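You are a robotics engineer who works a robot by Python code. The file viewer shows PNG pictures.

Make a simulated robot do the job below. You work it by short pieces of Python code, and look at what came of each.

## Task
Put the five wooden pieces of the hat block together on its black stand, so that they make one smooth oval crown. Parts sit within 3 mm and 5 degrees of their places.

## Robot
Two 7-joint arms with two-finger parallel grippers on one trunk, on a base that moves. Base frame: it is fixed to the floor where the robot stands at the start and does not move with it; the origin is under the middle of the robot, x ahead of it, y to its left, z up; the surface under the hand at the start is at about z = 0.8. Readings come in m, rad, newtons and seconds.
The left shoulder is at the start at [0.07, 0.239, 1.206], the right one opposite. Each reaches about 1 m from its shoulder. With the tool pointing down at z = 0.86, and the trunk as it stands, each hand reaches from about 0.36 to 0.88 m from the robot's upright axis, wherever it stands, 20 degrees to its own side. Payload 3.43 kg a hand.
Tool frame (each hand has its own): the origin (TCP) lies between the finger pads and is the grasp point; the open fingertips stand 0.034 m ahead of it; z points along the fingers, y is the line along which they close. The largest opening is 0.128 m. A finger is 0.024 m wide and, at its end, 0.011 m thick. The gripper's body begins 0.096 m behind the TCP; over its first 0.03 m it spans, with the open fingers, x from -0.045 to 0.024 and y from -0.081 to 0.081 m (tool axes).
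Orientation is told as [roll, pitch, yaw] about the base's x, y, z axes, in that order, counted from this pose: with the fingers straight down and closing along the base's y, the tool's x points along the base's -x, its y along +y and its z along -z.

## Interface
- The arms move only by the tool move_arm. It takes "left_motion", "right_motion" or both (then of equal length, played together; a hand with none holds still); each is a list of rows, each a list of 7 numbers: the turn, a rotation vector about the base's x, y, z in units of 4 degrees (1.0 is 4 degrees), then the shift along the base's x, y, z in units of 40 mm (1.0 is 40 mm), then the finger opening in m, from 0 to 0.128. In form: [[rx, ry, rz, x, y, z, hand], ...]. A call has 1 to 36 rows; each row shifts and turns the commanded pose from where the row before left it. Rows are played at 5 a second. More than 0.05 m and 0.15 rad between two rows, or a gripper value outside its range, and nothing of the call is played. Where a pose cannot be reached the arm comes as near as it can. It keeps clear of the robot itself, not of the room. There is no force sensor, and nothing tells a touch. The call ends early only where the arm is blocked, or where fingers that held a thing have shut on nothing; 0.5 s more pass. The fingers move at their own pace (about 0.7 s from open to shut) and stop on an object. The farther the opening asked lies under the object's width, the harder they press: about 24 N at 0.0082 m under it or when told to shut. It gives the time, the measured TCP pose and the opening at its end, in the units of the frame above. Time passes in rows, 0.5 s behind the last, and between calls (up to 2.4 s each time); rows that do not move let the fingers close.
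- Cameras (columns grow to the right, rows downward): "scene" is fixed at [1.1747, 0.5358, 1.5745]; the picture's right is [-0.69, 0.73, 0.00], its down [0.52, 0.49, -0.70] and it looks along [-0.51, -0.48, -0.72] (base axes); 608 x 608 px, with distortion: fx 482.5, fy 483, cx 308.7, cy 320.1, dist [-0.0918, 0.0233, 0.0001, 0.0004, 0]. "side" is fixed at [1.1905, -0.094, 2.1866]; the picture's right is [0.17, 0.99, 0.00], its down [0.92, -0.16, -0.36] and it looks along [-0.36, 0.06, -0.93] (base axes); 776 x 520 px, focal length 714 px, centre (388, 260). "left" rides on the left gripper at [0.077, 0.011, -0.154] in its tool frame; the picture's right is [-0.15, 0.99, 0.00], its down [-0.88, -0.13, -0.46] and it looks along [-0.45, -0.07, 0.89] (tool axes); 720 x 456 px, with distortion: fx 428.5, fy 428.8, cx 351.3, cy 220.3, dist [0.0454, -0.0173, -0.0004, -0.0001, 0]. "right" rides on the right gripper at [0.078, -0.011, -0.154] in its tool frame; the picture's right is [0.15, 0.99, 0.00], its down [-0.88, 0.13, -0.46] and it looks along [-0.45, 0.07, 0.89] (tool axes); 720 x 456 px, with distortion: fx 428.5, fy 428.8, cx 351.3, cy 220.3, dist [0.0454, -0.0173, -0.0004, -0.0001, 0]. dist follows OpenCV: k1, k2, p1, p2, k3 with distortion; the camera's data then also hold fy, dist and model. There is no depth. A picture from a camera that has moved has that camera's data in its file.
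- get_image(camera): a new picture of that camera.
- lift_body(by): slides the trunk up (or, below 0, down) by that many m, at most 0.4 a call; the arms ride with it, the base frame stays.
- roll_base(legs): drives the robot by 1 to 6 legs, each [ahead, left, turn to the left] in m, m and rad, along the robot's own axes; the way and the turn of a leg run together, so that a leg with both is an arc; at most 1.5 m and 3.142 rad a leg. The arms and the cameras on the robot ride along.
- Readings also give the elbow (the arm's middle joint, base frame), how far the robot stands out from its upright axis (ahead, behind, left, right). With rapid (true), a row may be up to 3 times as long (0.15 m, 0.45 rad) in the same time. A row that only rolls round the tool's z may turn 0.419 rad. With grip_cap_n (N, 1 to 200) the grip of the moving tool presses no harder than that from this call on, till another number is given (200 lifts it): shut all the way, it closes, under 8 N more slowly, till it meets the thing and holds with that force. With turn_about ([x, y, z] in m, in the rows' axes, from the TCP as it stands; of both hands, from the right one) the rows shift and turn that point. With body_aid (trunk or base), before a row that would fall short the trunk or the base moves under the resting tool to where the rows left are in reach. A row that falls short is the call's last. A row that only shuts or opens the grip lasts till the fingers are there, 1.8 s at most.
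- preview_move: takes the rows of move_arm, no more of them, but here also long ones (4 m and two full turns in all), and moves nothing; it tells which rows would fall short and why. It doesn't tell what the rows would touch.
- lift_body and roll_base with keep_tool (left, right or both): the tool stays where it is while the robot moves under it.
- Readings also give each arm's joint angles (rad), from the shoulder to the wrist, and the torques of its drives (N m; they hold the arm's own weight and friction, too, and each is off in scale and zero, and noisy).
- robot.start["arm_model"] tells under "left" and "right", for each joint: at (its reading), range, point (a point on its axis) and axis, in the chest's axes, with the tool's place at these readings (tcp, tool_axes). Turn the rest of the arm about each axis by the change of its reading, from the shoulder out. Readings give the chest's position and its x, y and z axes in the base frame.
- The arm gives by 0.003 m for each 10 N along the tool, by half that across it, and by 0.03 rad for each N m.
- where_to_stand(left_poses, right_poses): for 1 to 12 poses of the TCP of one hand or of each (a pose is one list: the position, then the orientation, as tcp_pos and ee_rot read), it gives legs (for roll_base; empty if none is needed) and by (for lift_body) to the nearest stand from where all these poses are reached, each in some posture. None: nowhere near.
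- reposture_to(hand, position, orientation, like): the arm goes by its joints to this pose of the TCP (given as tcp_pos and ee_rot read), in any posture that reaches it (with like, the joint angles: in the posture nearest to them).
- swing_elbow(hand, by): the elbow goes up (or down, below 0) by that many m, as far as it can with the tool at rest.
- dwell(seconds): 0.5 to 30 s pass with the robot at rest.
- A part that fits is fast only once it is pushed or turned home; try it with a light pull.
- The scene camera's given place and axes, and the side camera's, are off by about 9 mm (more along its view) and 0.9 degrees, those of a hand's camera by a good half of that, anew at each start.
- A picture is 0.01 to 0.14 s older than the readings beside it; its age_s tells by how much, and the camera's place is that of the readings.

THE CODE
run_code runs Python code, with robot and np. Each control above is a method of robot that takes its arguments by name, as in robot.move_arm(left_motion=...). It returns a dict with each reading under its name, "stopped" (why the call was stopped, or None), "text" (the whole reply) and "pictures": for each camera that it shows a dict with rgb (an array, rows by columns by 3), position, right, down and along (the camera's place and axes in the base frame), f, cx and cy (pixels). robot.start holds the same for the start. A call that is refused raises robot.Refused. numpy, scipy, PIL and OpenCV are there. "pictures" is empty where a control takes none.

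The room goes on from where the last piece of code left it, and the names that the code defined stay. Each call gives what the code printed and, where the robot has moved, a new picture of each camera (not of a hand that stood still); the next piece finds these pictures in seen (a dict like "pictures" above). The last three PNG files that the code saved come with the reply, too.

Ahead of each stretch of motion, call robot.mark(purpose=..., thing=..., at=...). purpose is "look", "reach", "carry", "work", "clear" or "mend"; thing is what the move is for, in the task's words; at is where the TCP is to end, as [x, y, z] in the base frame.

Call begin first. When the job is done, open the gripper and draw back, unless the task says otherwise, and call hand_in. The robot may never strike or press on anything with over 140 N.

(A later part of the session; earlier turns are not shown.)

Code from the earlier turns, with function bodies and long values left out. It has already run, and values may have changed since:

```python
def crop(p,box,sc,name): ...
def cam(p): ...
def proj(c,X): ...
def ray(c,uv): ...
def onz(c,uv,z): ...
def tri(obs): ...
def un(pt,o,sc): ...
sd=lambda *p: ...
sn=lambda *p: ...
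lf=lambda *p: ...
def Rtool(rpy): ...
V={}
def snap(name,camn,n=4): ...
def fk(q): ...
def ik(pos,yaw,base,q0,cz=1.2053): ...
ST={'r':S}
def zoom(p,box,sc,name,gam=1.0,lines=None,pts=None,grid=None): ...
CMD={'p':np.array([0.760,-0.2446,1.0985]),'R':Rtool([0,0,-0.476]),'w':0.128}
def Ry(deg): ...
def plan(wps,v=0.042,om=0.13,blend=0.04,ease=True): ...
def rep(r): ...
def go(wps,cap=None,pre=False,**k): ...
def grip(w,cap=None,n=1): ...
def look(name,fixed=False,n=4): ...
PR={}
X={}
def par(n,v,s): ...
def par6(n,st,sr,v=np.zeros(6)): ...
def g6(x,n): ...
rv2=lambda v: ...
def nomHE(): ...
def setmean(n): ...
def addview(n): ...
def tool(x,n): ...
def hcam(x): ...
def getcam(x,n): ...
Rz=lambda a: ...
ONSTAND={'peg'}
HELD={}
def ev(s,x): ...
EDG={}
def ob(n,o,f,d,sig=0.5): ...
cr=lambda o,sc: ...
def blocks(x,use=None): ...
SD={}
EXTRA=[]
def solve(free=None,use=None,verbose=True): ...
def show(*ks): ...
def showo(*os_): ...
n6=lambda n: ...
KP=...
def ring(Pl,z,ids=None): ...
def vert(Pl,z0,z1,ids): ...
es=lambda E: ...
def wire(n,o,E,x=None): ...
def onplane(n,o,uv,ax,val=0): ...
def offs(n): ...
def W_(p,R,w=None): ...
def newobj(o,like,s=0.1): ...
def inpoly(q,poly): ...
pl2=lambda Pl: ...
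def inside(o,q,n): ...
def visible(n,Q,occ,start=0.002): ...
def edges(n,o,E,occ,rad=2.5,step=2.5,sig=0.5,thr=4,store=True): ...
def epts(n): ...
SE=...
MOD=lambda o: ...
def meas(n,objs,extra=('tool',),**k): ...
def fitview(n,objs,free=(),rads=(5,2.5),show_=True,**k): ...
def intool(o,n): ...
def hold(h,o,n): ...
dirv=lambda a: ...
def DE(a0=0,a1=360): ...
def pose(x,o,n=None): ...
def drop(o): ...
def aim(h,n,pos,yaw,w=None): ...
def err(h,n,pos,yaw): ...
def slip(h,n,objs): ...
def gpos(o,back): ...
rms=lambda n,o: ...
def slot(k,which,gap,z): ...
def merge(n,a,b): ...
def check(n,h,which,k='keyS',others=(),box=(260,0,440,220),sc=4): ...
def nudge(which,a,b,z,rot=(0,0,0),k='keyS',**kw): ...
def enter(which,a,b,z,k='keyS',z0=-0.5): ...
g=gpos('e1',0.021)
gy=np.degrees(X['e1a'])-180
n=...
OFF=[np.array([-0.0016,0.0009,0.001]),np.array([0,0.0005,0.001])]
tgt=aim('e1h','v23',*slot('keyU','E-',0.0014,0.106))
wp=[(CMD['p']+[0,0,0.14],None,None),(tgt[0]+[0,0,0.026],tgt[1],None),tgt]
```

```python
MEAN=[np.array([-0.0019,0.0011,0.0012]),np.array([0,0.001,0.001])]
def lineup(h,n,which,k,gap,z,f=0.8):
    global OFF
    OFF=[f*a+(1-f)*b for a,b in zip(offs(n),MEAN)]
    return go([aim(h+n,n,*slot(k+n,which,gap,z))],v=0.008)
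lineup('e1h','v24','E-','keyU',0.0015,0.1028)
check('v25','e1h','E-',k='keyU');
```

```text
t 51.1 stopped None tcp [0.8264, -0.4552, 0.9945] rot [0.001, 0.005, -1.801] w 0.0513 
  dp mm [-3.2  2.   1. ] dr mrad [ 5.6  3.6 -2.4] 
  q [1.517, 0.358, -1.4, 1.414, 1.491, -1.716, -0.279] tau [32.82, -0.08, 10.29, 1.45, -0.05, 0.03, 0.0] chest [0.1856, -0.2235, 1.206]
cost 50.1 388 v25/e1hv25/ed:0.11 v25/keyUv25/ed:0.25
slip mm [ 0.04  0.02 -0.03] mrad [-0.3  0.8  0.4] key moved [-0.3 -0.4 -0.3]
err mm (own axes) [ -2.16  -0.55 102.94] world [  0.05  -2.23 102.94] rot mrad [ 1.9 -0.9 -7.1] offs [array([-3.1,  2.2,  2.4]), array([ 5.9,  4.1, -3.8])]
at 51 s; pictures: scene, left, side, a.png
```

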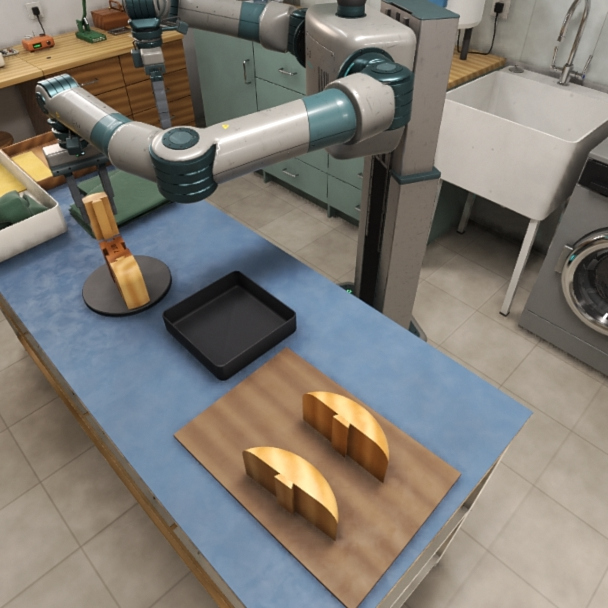

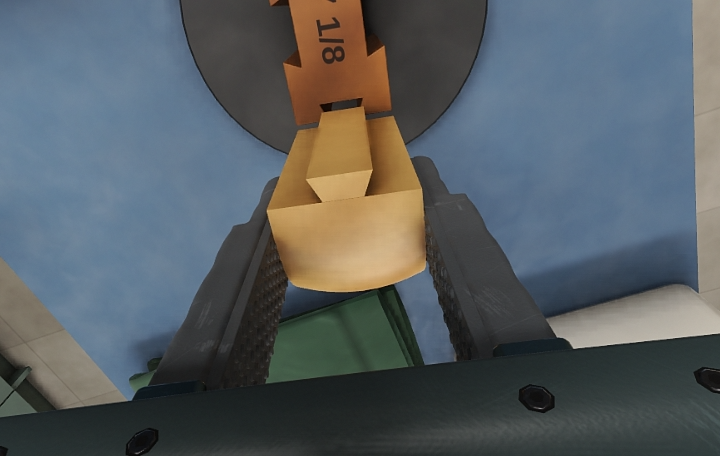

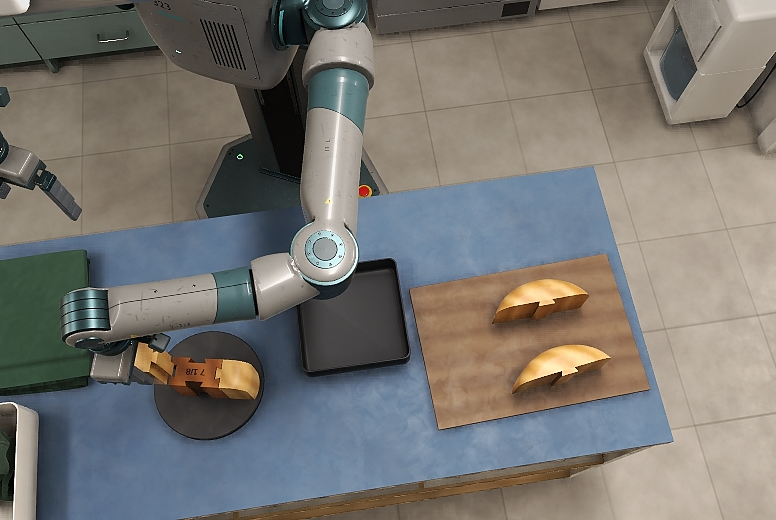

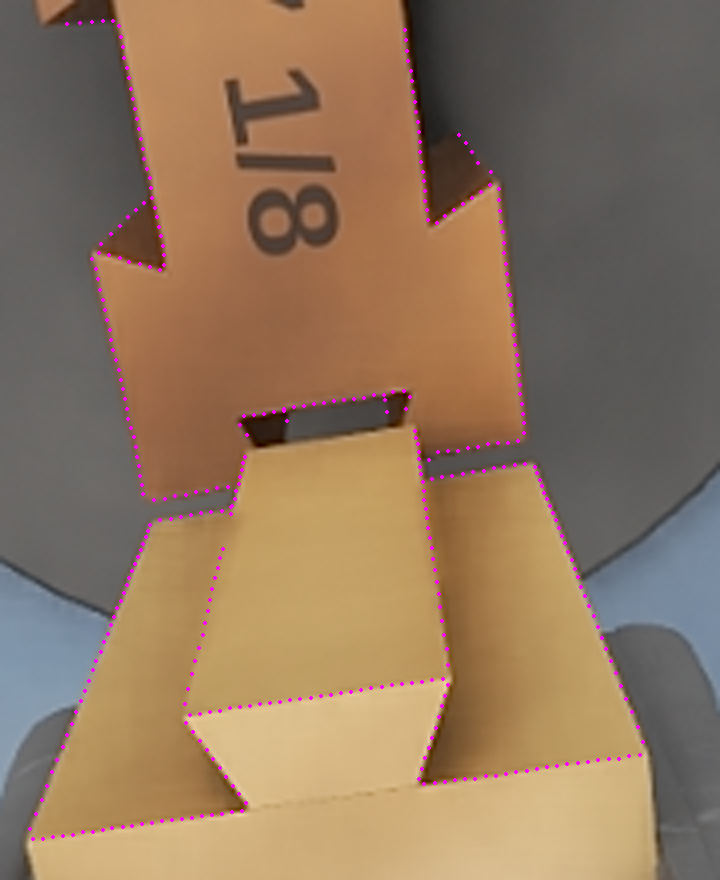

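```python
t0=ST['r']['left_joint torques'][0]
r=enter('E-',0.8,0.45,-14,k='keyU')
d=check('v26','e1h','E-',k='keyU')
zz=pose(X,'e1hv26','v26')[1][2]-X['zs']
if zz<0.091 and abs(r['left_joint torques'][0]-t0)<2.5 and np.linalg.norm(d)<0.001:
    nudge('E-',0,0,(X['zs']+intool('e1h','v26')[0][2]-0.0028-CMD['p'][2])*1e3,rot=(0,0,2),k='keyU',v=0.016)
    check('v27','e1h','E-',k='keyU',box=(230,0,470,300),sc=3.4)
```

```text
t 52.4 stopped None tcp [0.8262, -0.4549, 0.9814] rot [-0.001, 0.007, -1.8] w 0.0513 
  dp mm [-3.2  1.4  1.9] dr mrad [ 8.   5.1 -1.4] 
  q [1.497, 0.36, -1.405, 1.415, 1.477, -1.702, -0.281] tau [32.48, 0.74, 10.82, 1.8, -0.03, 0.28, -0.01] chest [0.1856, -0.2233, 1.206]
cost 63.6 375 v26/e1hv26/ed:0.18 v26/keyUv26/ed:0.26
slip mm [0.08 0.05 0.03] mrad [-0.7  1.4  0.7] key moved [-0.4  0.2  3.8]
err mm (own axes) [-1.35  0.04 88.66] world [-0.33 -1.31 88.66] rot mrad [ 4.4  1.  -9.5] offs [array([-2.9,  2.6,  2.1]), array([ 8. ,  6.6, -1.8])]
t 54.3 stopped None tcp [0.8268, -0.4542, 0.8932] rot [0.001, 0.005, -1.799] w 0.0513 
  dp mm [-2.6  2.1  2.9] dr mrad [ 5.6  3.7 -2.4] 
  q [1.386, 0.358, -1.461, 1.395, 1.386, -1.585, -0.297] tau [31.59, 0.25, 10.29, 1.85, -0.24, 0.45, -0.01] chest [0.1853, -0.2233, 1.2062]
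cost 93.4 419 v27/e1hv27/ed:0.21 v27/keyUv27/ed:0.26
slip mm [-0.45  1.13  0.04] mrad [-11.3  -4.   -4.4] key moved [-0.1 -0.7  4.7]
err mm (own axes) [-1.54 -1.2   0.5 ] world [ 0.83 -1.76  0.5 ] rot mrad [ -6.  -11.   -4.4] offs [array([-2.5,  2.2,  3.3]), array([ 5.1,  3.8, -2.9])]
at 54 s; pictures: scene, left, side, a.png
```

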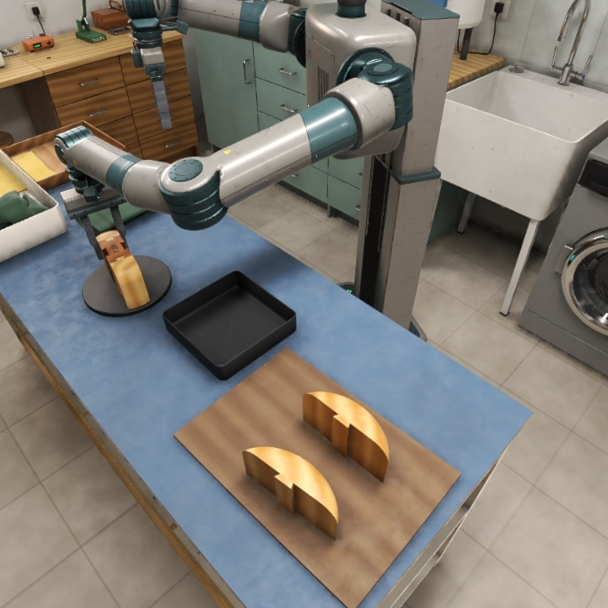

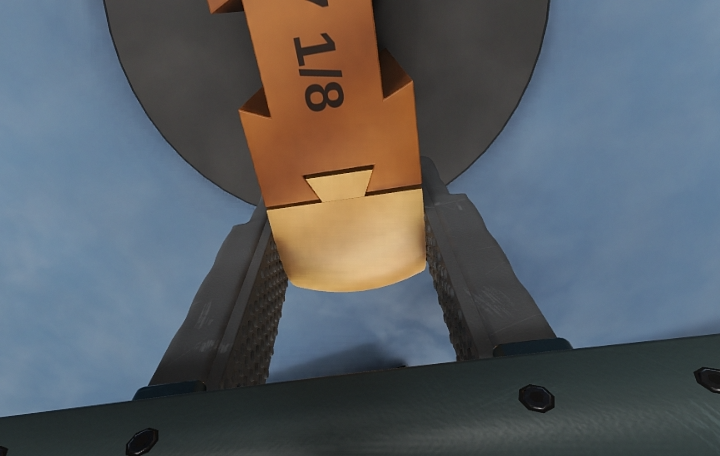

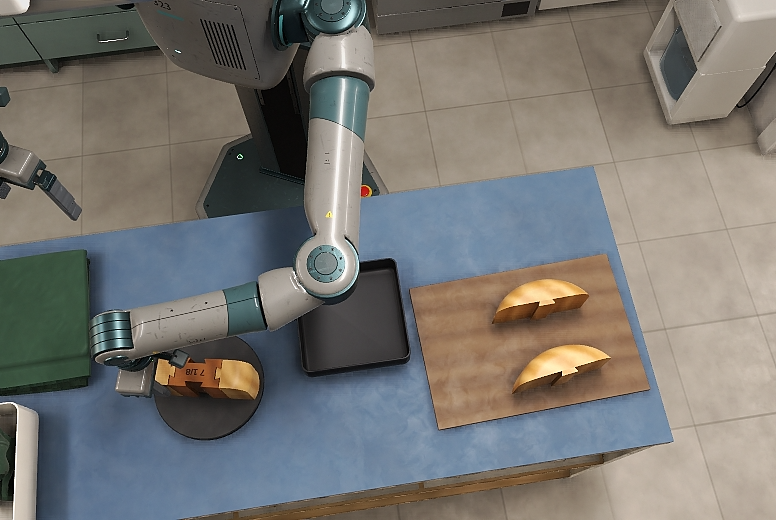

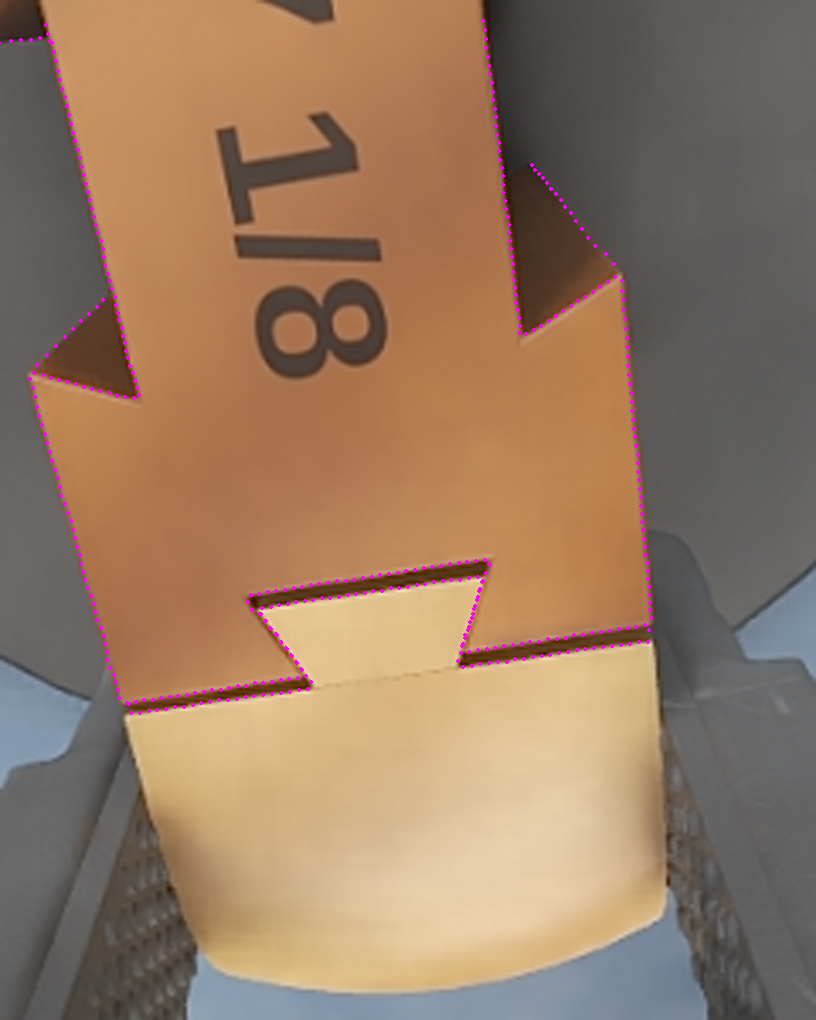

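```python
robot.mark(purpose='clear',thing='second end piece of the hat block',at=[0.827,-0.454,0.99])
grip(0.072);look('v28');addview('v28')
OFF=[a.copy() for a in MEAN]
g=gpos('s1',0.0211);gy=np.degrees(X['s1a'])-90
robot.mark(purpose='reach',thing='first side piece of the hat block',at=[*map(float,g),0.901])
go([(CMD['p']+[0,0,0.12],None,None),W_((*g,0.975),Ry(gy),0.092)],blend=0.04,v=0.046)
n='v29';look(n,True);addview(n);newobj('s1b','s1')
fitview(n,['s1b','s2','board'],free=['s1bx','s1by','s1ba'],thr=6);showo('s1','s1b');print(offs(n));show(*n6('Tv29_'))
zoom(V[n],(260,0,720,330),2.7,'a.png',0.7,pts=epts(n));
```

```text
t 55.0 stopped None tcp [0.8279, -0.4545, 0.8917] rot [0.001, 0.005, -1.799] w 0.072 
  dp mm [-1.5  1.8  1.4] dr mrad [ 5.6  3.7 -2.4] 
  q [1.384, 0.356, -1.461, 1.393, 1.386, -1.585, -0.297] tau [31.66, -0.13, 9.84, 1.91, -0.05, 0.1, -0.03] chest [0.1854, -0.2233, 1.2062]
t 60.2 stopped None tcp [0.792, 0.2697, 0.9764] rot [0.0, 0.004, -1.553] w 0.0912 
  dp mm [-2.6  1.4  2.6] dr mrad [4.  1.1 2.5] 
  q [1.379, 1.852, -1.415, 1.785, 1.613, -1.529, -1.141] tau [2.81, 5.18, 10.55, 0.65, -0.01, -0.01, 0.08] chest [0.1829, -0.2193, 1.2063]
cost 52.7 253 v29/s1b/ed:0.17 v29/s2/ed:0.30 v29/board/ed:0.52
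s1 0.8138 0.2697 0.93  ±0.4 0.4 0.09
s1b 0.8136 0.2697 0.91  ±0.1 0.2 0.07
(array([-0.0009,  0.0015,  0.0036]), array([0.0022, 0.0013, 0.0016]))
Tv29_0=1.0±0.2  Tv29_1=-0.4±0.2  Tv29_2=0.1±0.2  Tv29_3=-1.1±0.7  Tv29_4=-0.4±0.9  Tv29_5=0.2±0.7
at 60 s; pictures: scene, left, side, a.png
```

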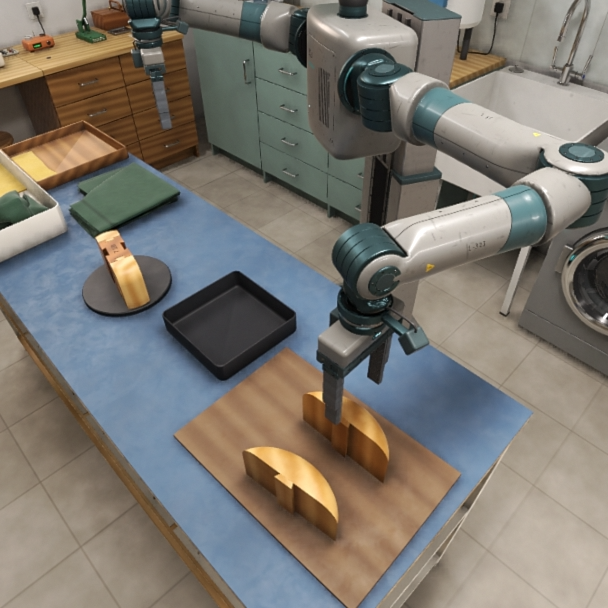

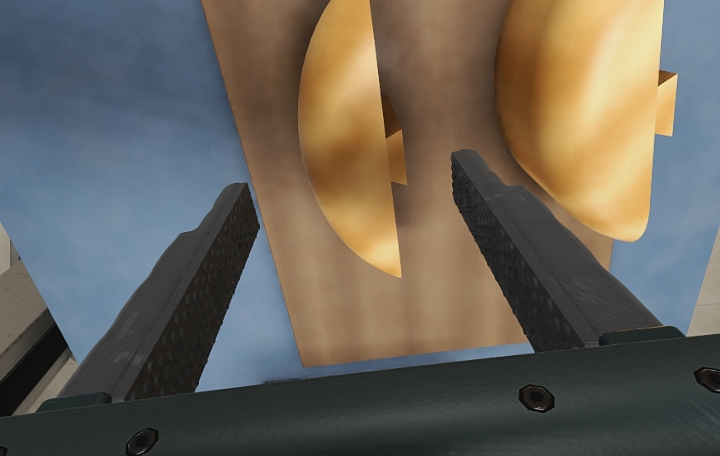

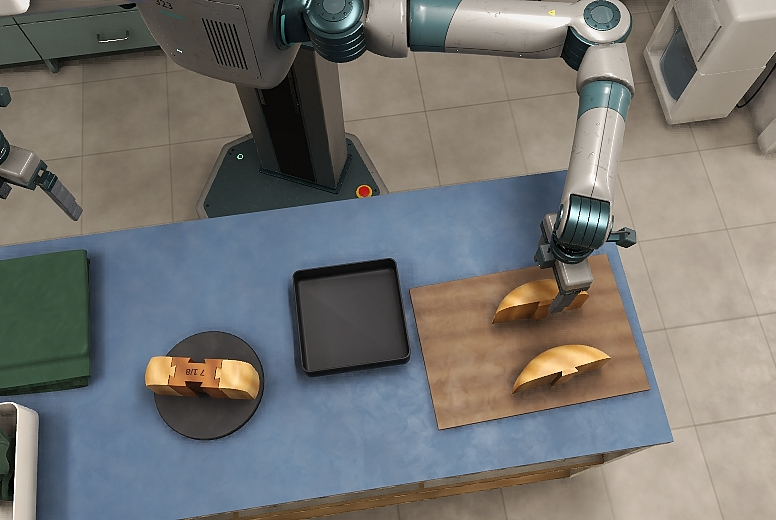

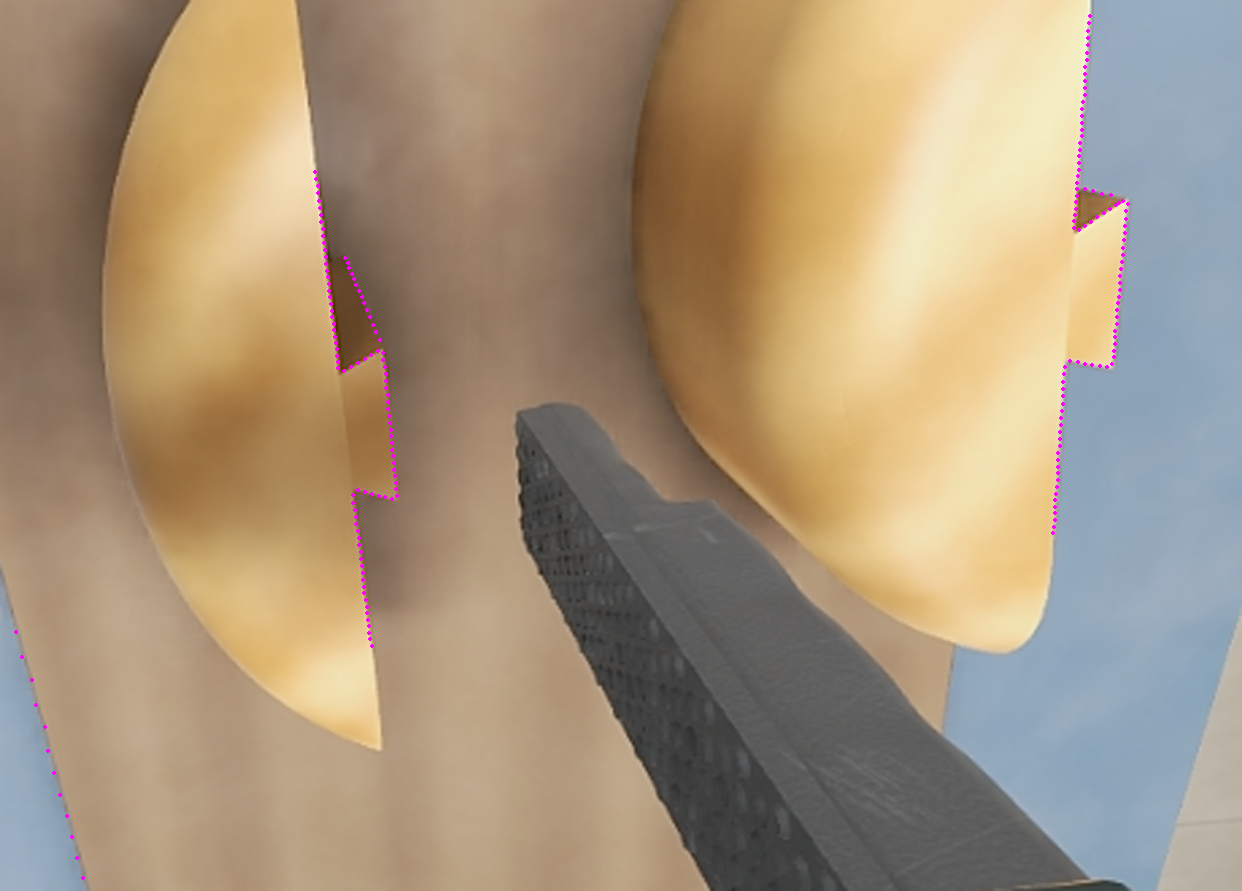

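```python
merge('v29','s1b','s1')
im=V['v29']['img'];m=im[...,0]-im[...,2];uv=[]
for y in list(range(140,225,10))+list(range(225,241,2)):
    row=m[y];x=690
    while row[x]<15:x-=1
    uv.append((x+(row[x]-15)/(row[x]-row[x+1]),y))
print(np.round(onplane('v29','s2',uv,0)[:,1:]*1e3,1).tolist())
f=cr((260,0),2.7)
print(onplane('v29','s2',[f(632,230),f(640,115),f(672,2),f(650,350)],2)*1e3)
im=V['v21']['img'];print(np.round(onplane('v2','s1',[cr((175,200),4)(*p) for p in[(701,175),(712,230),(735,305),(770,380),(845,497)]],0)*1e3,1))
Rr=0.035;prof=[(f'0,{s*(0.092-Rr+Rr*np.cos(a))},{0.0998-Rr+Rr*np.sin(a)}',f'0,{s*(0.092-Rr+Rr*np.cos(a+0.157))},{0.0998-Rr+Rr*np.sin(a+0.157)}') for s in(-1,1) for a in np.arange(10)*0.157]
zoom(V['scene0'],(235,380,400,545),6,'a.png',0.9,wire('scene0','s1',SE+prof)+wire('scene0','s2',SE+prof));
```

```text
[[-15.7, 99.8], [-21.1, 100.0], [-26.8, 100.0], [-32.5, 100.1], [-38.3, 100.2], [-44.3, 100.2], [-50.5, 100.1], [-56.8, 100.1], [-63.7, 99.3], [-67.5, 98.4], [-69.0, 98.0], [-70.7, 97.4], [-72.5, 96.6], [-74.4, 95.6], [-76.4, 94.5], [-78.6, 93.1], [-81.1, 91.2]]
[[-49.0895   8.7421   0.    ]
 [-44.5373  36.3416   0.    ]
 [-34.841   59.6775   0.    ]
 [-47.3378 -24.7462   0.    ]]
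[[  0.  -90.9  70.9]
 [  0.  -86.9  83.5]
 [  0.  -78.9  95.5]
 [  0.  -66.5 101.3]
 [  0.  -37.9 100.4]]
at 60 s; pictures: a.png
```

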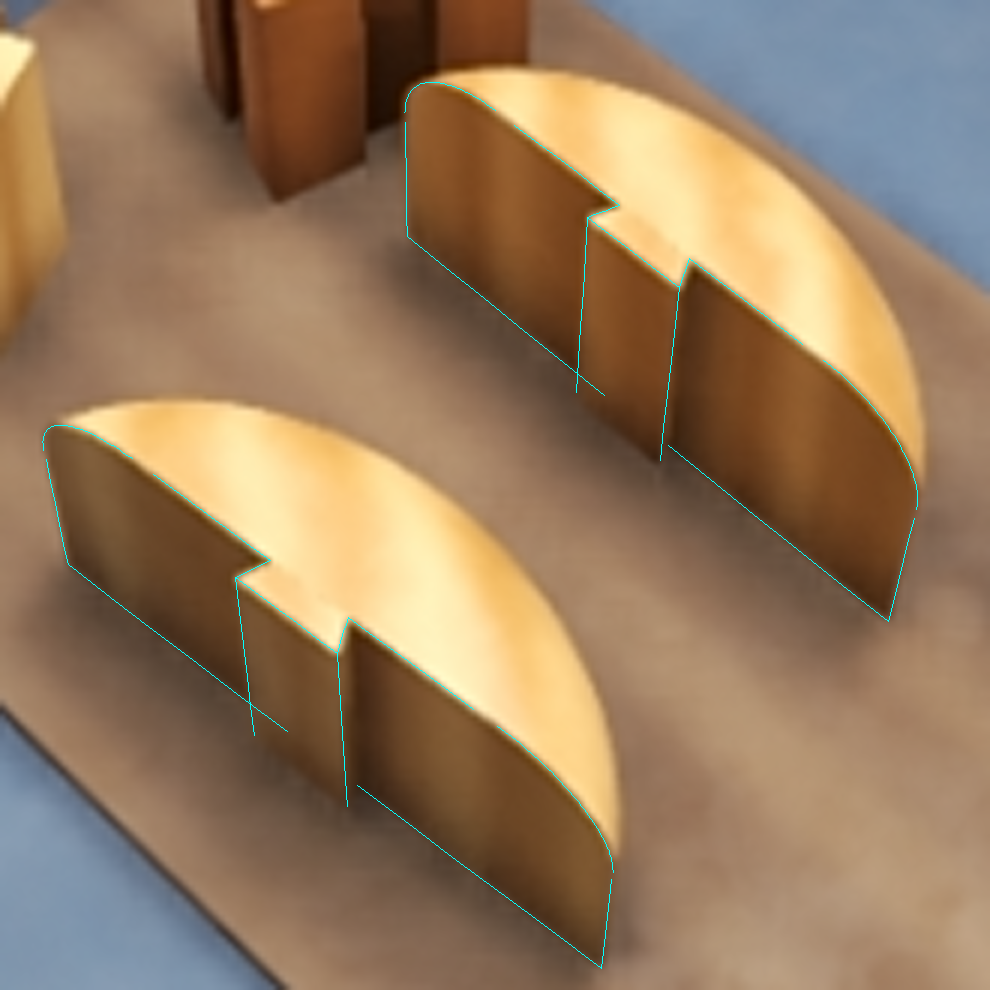

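```python
g=gpos('s1',0.0204);gy=np.degrees(X['s1a'])-90
OFF=[np.array([-0.0016,0.0012,0.0016]),np.array([0,0.0005,0.001])]
go([W_((*g,0.9003),Ry(gy),0.078)],v=0.03)
n='v30';look(n);addview(n);fitview(n,['s1','s2','board'],thr=6);print(offs(n),intool('s1',n),len(EDG[(n,'s1')][1]));show(*n6('T'+n+'_'))
t_=intool('s1',n)[0]
if rms(n,'s1')<0.8 and abs(t_[1]-0.0204)<0.002 and abs(t_[0])<0.003 and len(EDG[(n,'s1')][1])>80:
    grip(0.0);n='v31';look(n,True);addview(n);hold('s1h','s1','v30')
    fitview(n,['s1h','s2','board'],free=n6('s1h_'),thr=6);print(intool('s1h',n),pose(X,'s1h',n));show(*n6('s1h_'))
    zoom(V[n],(240,0,560,400),2.7,'a.png',0.7,pts=epts(n))
```

```text
t 61.8 stopped None tcp [0.7902, 0.2695, 0.9021] rot [-0.007, 0.004, -1.553] w 0.0771 
  dp mm [-4.8  1.3  3.4] dr mrad [3.9 7.6 2.5] 
  q [1.3, 1.831, -1.566, 1.772, 1.588, -1.312, -1.138] tau [3.21, 7.23, 10.06, 0.31, 0.07, -0.04, 0.01] chest [0.1829, -0.2192, 1.2063]
cost 50.1 163 v30/s1/ed:0.32 v30/board/ed:0.44
(array([-0.0041,  0.0024,  0.0024]), array([0.0034, 0.0102, 0.0024])) (array([-0.0016,  0.0237,  0.0931]), array([[-0.0014,  1.    ,  0.0035],
       [ 1.    ,  0.0014, -0.0096],
       [-0.0096,  0.0035, -0.9999]])) 132
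Tv30_0=1.1±0.0  Tv30_1=-0.0±0.1  Tv30_2=-0.8±0.2  Tv30_3=-0.2±1.0  Tv30_4=0.8±0.6  Tv30_5=1.4±0.5
at 62 s; pictures: scene, left, side
```

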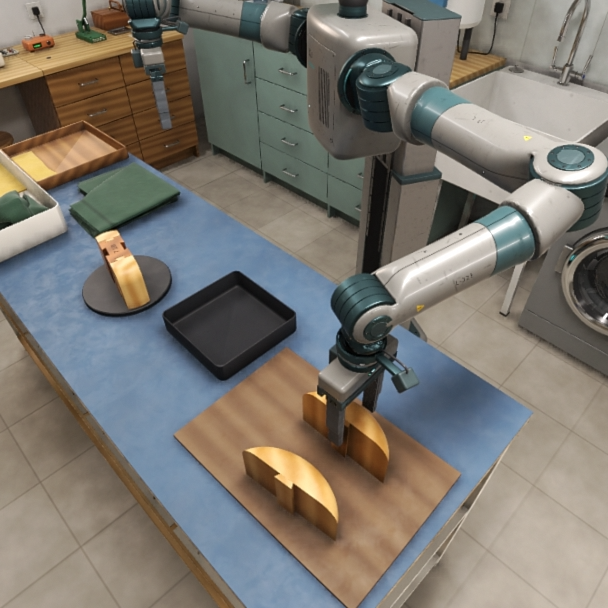

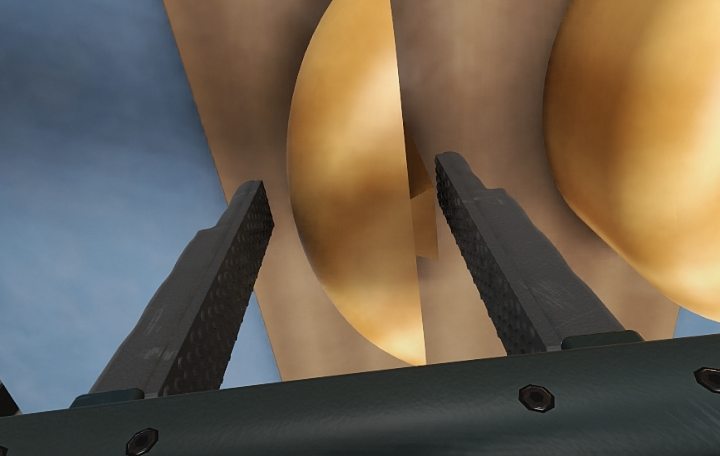

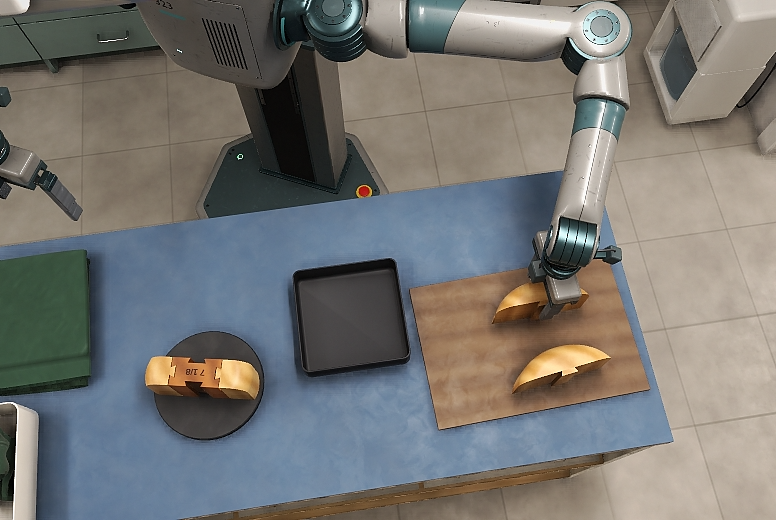

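```python
def closewith(d,rot,w1):
    d=np.array(d)*1e-3;rot=np.array(rot)*1e-3
    rows=[[*(rot/np.radians(4)),*(d/0.04),w1],[0,0,0,0,0,0,0]]
    r=robot.move_arm(left_motion=[[float(a) for a in r_] for r_ in rows]);CMD.update(p=CMD['p']+d,R=rv2(rot)@CMD['R'],w=0.0);rep(r)
closewith([2.0,-0.7,-0.5],[0,-5,0],0.070)
n='v31';look(n,True);addview(n);hold('s1h','s1','v30');X['s1h_1']=0.0205;X['s1h_3']=0.009;X['s1h_0']=-0.001
fitview(n,['s1h','s2','board'],free=n6('s1h_'),thr=5,rads=(7,4,2));print(intool('s1h',n),pose(X,'s1h',n),offs(n));show(*n6('s1h_'))
zoom(V[n],(240,0,560,400),2.7,'a.png',0.7,pts=epts(n));
```

```text
t 62.8 stopped None tcp [0.7921, 0.2712, 0.901] rot [-0.006, 0.001, -1.554] w 0.0581 
  dp mm [-4.9  3.7  2.8] dr mrad [ 0.9 11.5  1.5] 
  q [1.299, 1.826, -1.564, 1.766, 1.588, -1.309, -1.14] tau [3.4, 7.6, 9.79, 0.87, 0.22, 0.36, 0.02] chest [0.1829, -0.2191, 1.2063]
cost 42.1 149 v31/s1h/ed:0.32 v31/board/ed:0.38
(array([0.0035, 0.0196, 0.0918]), array([[ 0.0013,  0.9993, -0.0382],
       [ 1.    , -0.0011,  0.0043],
       [ 0.0043, -0.0382, -0.9993]])) (array([[ 0.9998, -0.0171,  0.011 ],
       [ 0.0175,  0.999 , -0.0404],
       [-0.0103,  0.0406,  0.9991]]), array([0.812 , 0.2756, 0.8089])) (array([-0.0039,  0.0041,  0.0025]), array([0.0023, 0.0116, 0.001 ]))
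s1h_0=3.5±1.4  s1h_1=19.6±0.4  s1h_2=91.8±0.8  s1h_3=13.9±3.8  s1h_4=41.7±10.6  s1h_5=-2.7±1.1
at 63 s; pictures: scene, left, side, a.png
```

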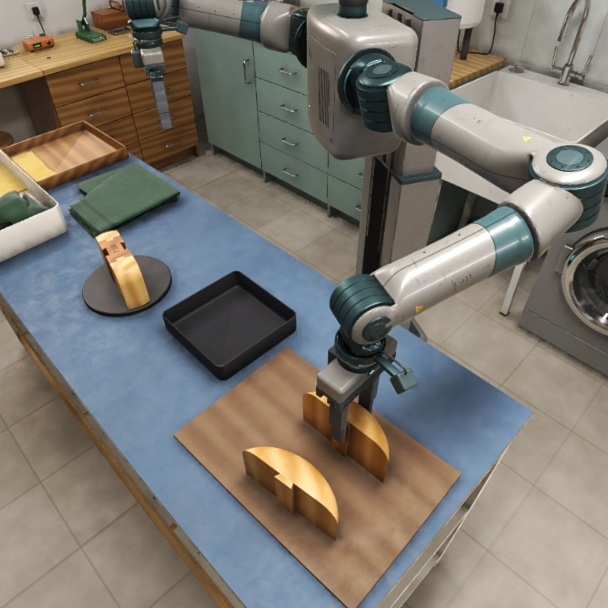

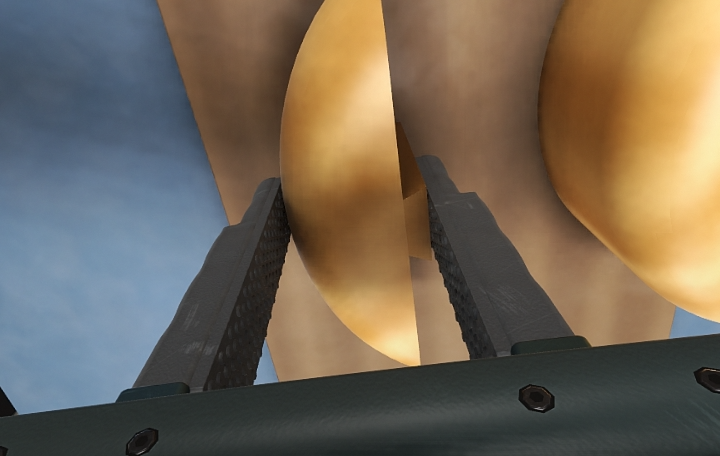

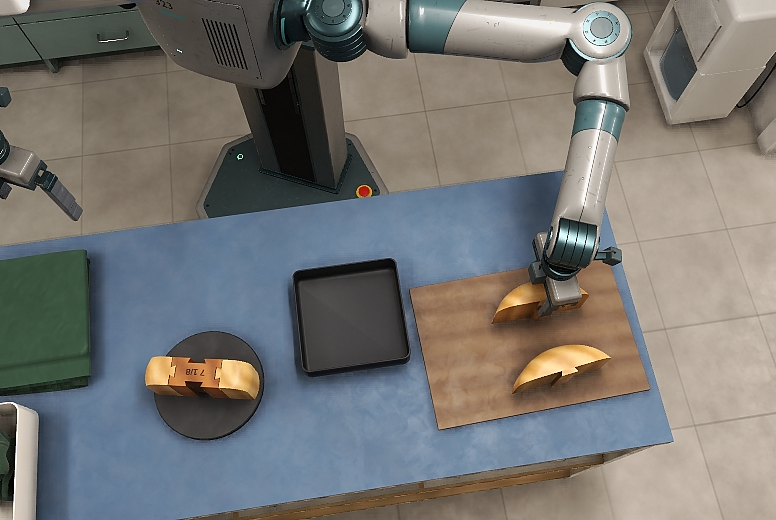

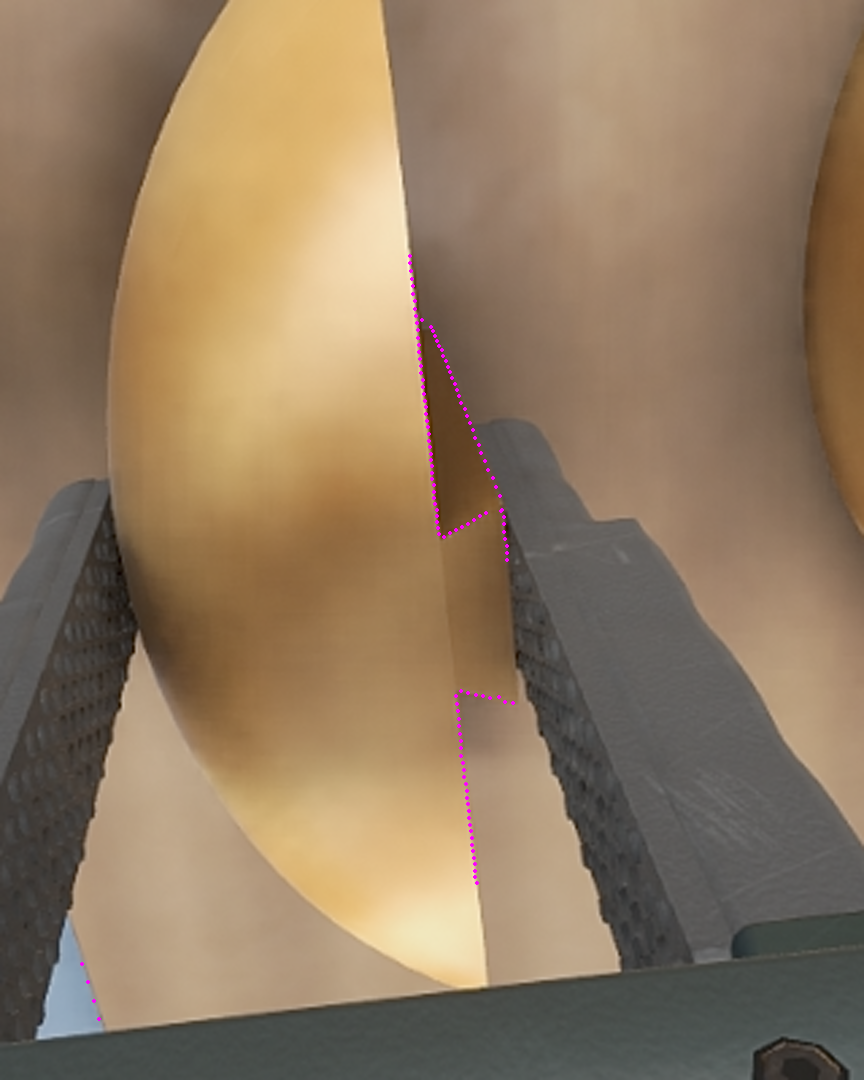

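```python
for n in('v29','v30'): meas(n,['s1','s2','board'],rad=1.5,thr=6)
fr=set(['stb','stn','std','sl']+[o+c for o in('s1','s2') for c in 'xya']+n6('Tv29_')+n6('Tv30_')+n6('Tv21_'))
solve(lambda k:k in fr,lambda n,o:o in('s1','s2') or n in('v29','v30','v21'),verbose=False);show('stb','stn','std','sl');showo('s1','s2')
SIL={}
def standfit(h,n,objs):
    EXTRA[:]=[lambda x:np.array([pose(x,h,n)[0][2,1]/0.0005,(pose(x,h,n)[1][2]-x['zb']-0.0001)/0.0002])]
    t,R=intool(h,n);HELD[h]=np.round(R);par6(h+'_',0.01,0.05,np.r_[t,0,0,0]);par(h+'_3',0,0.004);par(h+'_5',0,0.004)
    solve(lambda k:k in n6(h+'_')+n6('T'+n+'_'),lambda m,o:m==n,verbose=False)
    fitview(n,[h]+objs,free=n6(h+'_'),thr=5,rads=(2,1.5));EXTRA[:]=[]
    print(intool(h,n),pose(X,h,n),offs(n));show(*n6(h+'_'))
    R,t=pose(X,h,n);c=getcam(X,n);cl=R.T@(c['t']-t);A,B,Rr=0.0978,0.0757,0.033;pts=[]
    for a in np.radians(np.arange(-68,68.1,2)):
        p=np.array([0.026-B*np.cos(a),A*np.sin(a),0]);nn=np.array([-np.cos(a)/B,np.sin(a)/A,0]);nn/=np.linalg.norm(nn)
        cc=p-Rr*nn+[0,0,X['H']-Rr];dd=cl-cc;ph=np.arctan2(dd[2],dd@nn)-np.arccos(Rr/np.hypot(dd[2],dd@nn));pts.append(cc+Rr*(np.cos(ph)*nn+[0,0,np.sin(ph)]))
    st=lambda p:'%.6f,%.6f,%.6f'%tuple(p)
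    SIL[h]=[(st(a),st(b)) for a,b in zip(pts[:-1],pts[1:])]
standfit('s1h','v31',['board'])
zoom(V['v31'],(240,0,560,400),2.7,'a.png',0.7,wire('v31','s1h',SE+SIL['s1h']));
zoom(V['v31_scene'],(290,380,400,495),8,'b.png',0.9,wire('v31_scene','s1h',SE+prof));
```

```text
stb=31.6±0.1  stn=23.9±0.1  std=8.7±0.0  sl=183.8±0.1
s1 0.8137 0.2697 0.93  ±0.0 0.1 0.03
s2 0.9484 0.2768 6.64  ±0.1 0.1 0.06
cost 22.7 145 v31/s1h/ed:0.19 v31/board/ed:0.40
(array([-0.001 ,  0.0208,  0.0929]), array([[-0.0015,  1.    ,  0.0021],
       [ 1.    ,  0.0015, -0.0071],
       [-0.0071,  0.0021, -1.    ]])) (array([[ 0.9999, -0.0146, -0.001 ],
       [ 0.0146,  0.9999, -0.0001],
       [ 0.001 ,  0.0001,  1.    ]]), array([0.8133, 0.2711, 0.8078])) (array([-0.0039,  0.0041,  0.0026]), array([0.0021, 0.0117, 0.0008]))
s1h_0=-1.0±0.2  s1h_1=20.8±0.1  s1h_2=92.9±0.3  s1h_3=-7.1±1.1  s1h_4=-2.1±1.2  s1h_5=1.5±0.7
at 63 s; pictures: a.png, b.png
```

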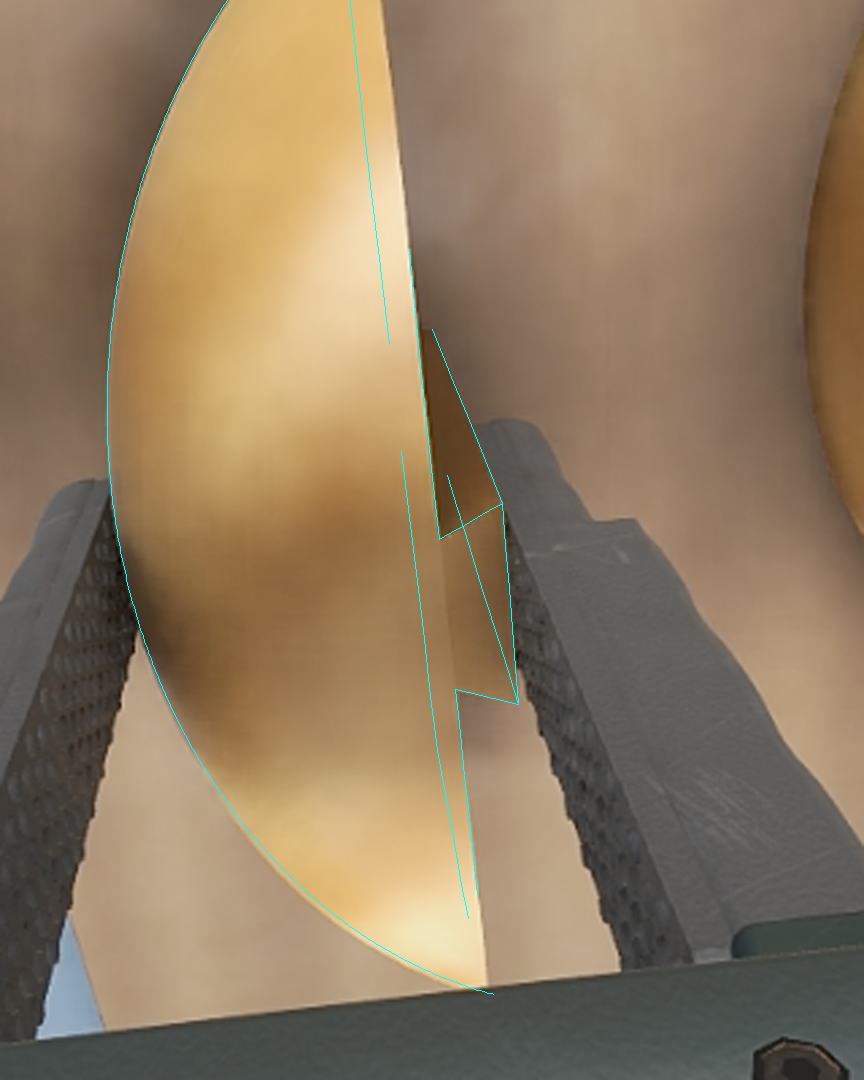

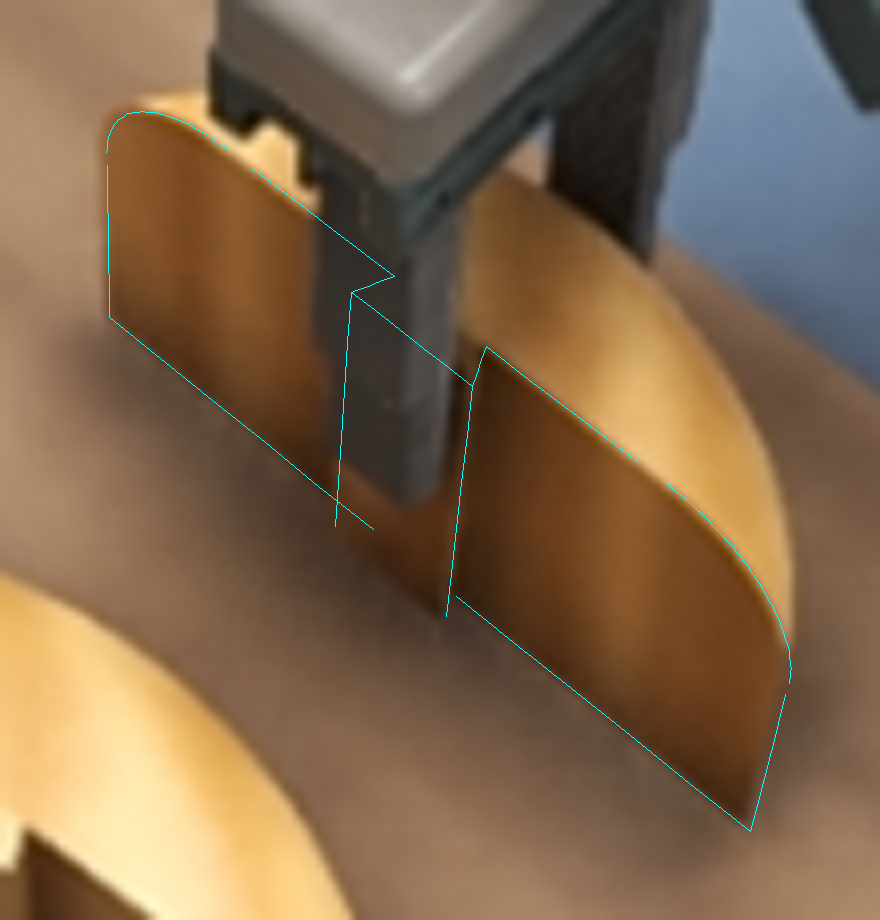

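```python
def learn_sil(h,n):
    R,t=pose(X,h,n);c=getcam(X,n);keep=EDG[(n,h)];edges(n,h,SIL[h],['tool'],rad=4,thr=4);s,idx,tt,uv,nr,sig=EDG[(n,h)];EDG[(n,h)]=keep
    E=ev(s,X);Q=E[idx,0]*(1-tt[:,None])+E[idx,1]*tt[:,None];off=((uv-proj(c,Q@R.T+t))*nr).sum(1);u=(idx+tt)/len(E)
    ok=np.ones(len(u),bool)
    for i in range(3): co=np.polyfit(u[ok],off[ok],5);ok=abs(np.polyval(co,u)-off)<0.6
    print('sil',len(u),ok.sum(),np.std((np.polyval(co,u)-off)[ok]),idx.min(),idx.max())
    Pn=np.r_[E[:,0],E[-1:,1]];W=Pn@R.T+t;p2=proj(c,W);tg=np.gradient(p2,axis=0);tg/=np.linalg.norm(tg,axis=1)[:,None]
    p2+=np.c_[-tg[:,1],tg[:,0]]*np.polyval(co,np.arange(len(Pn))/len(E))[:,None]
    Pn=((c['t']+ray(c,p2)*np.linalg.norm(W-c['t'],axis=1)[:,None]-t)@R)[idx.min():idx.max()+2];st=lambda p:'%.6f,%.6f,%.6f'%tuple(p)
    SIL2[h]=[(st(a),st(b)) for a,b in zip(Pn[:-1],Pn[1:])]
SIL2={}
_inside=inside
def inside(o,q,n):
    r_=_inside(o,q,n)
    return r_&(q[...,0]>-0.012)&(abs(q[...,1])<0.07) if o[:3] in SIL else r_
_MOD=MOD
MOD=lambda o:_MOD(o)+SIL2.get(o[:3],[])
learn_sil('s1h','v31')
X['keyUa']+=0.002;X['keyUy']-=0.0003
OFF=[np.array([-0.0025,0.0018,0.0015]),np.array([0.003,0.004,0.0])]
tgt=aim('s1h','v31',*slot('keyU','near',0.0015,0.107));print(tgt)
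robot.mark(purpose='carry',thing='first side piece of the hat block',at=[float(tgt[0][0]),float(tgt[0][1]),0.95])
wp=[(CMD['p']+[0,0,0.10],None,None),(tgt[0]+[0,0.02,0.022],tgt[1],None),tgt]
go(wp,pre=True)
go(wp,blend=0.03,v=0.04)
def check(n,h,which,k='keyU',others=(),box=(240,0,560,400),sc=2.7,new=True):
    if new: look(n,True);addview(n)
    hold(h+n,h,n);newobj(k+n,k,0.003);ONSTAND.add(k+n)
    for i in(3,4,5):PR[f'{h}{n}_{i}']=(0,0.01)
    fitview(n,[h+n,k+n],free=n6(h+n+'_')+[k+n+c for c in 'xya'],thr=6,extra=('tool',)+tuple(others),rads=(6,3,1.5))
    d=intool(h+n,n)[0]-intool(h,n)[0];print('slip mm',np.round(d*1e3,2),'mrad',np.round(g6(X,h+n+'_')[3:]*1e3,1),'sd',np.round(g6(SD,h+n+'_')*1e3,1),'key moved',np.round([(X[k+n+c]-X[k+c])*1e3 for c in 'xya'],1))
    err(h+n,n,*slot(k+n,which,0,0));zoom(V[n],box,sc,'a.png',0.7,wire(n,k+n,ring(KP,'H')),pts=epts(n));return d
check('v32','s1h','near');
```

```text
sil 100 90 0.1591655749674916 0 60
(array([ 0.7982, -0.3792,  1.0128]), array([[ 0.2215,  0.9752, -0.0025],
       [ 0.9752, -0.2215,  0.0006],
       [ 0.0001, -0.0026, -1.    ]]), None)
20 every row is in reach
t 68.2 stopped None tcp [0.7938, -0.3769, 1.0142] rot [-0.005, -0.002, -1.792] w 0.0581 
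  dp mm [-4.4  2.3  1.4] dr mrad [-1.5  2.8  2.1] 
  q [1.559, 0.552, -1.424, 1.716, 1.583, -1.709, -0.152] tau [30.72, 0.8, 11.95, 0.58, 0.09, 0.04, -0.03] chest [0.1835, -0.2233, 1.206]
cost 187.5 342 v32/s1hv32/ed:0.23 v32/keyUv32/ed:0.57
slip mm [-0.05  0.19 -0.25] mrad [-1.8 -0.7 -0.5] sd [0.1 0.1 0.1 1.  1.2 0.6] key moved [-1.2  2.4  0.4]
err mm (own axes) [ -1.33  -1.21 104.02] world [ -1.57  -0.88 104.02] rot mrad [-4.9 -1.8  1.6] offs [array([-4. ,  3.4, -1.8]), array([-0.9,  3.9,  1.6])]
at 68 s; pictures: scene, left, side, a.png
```

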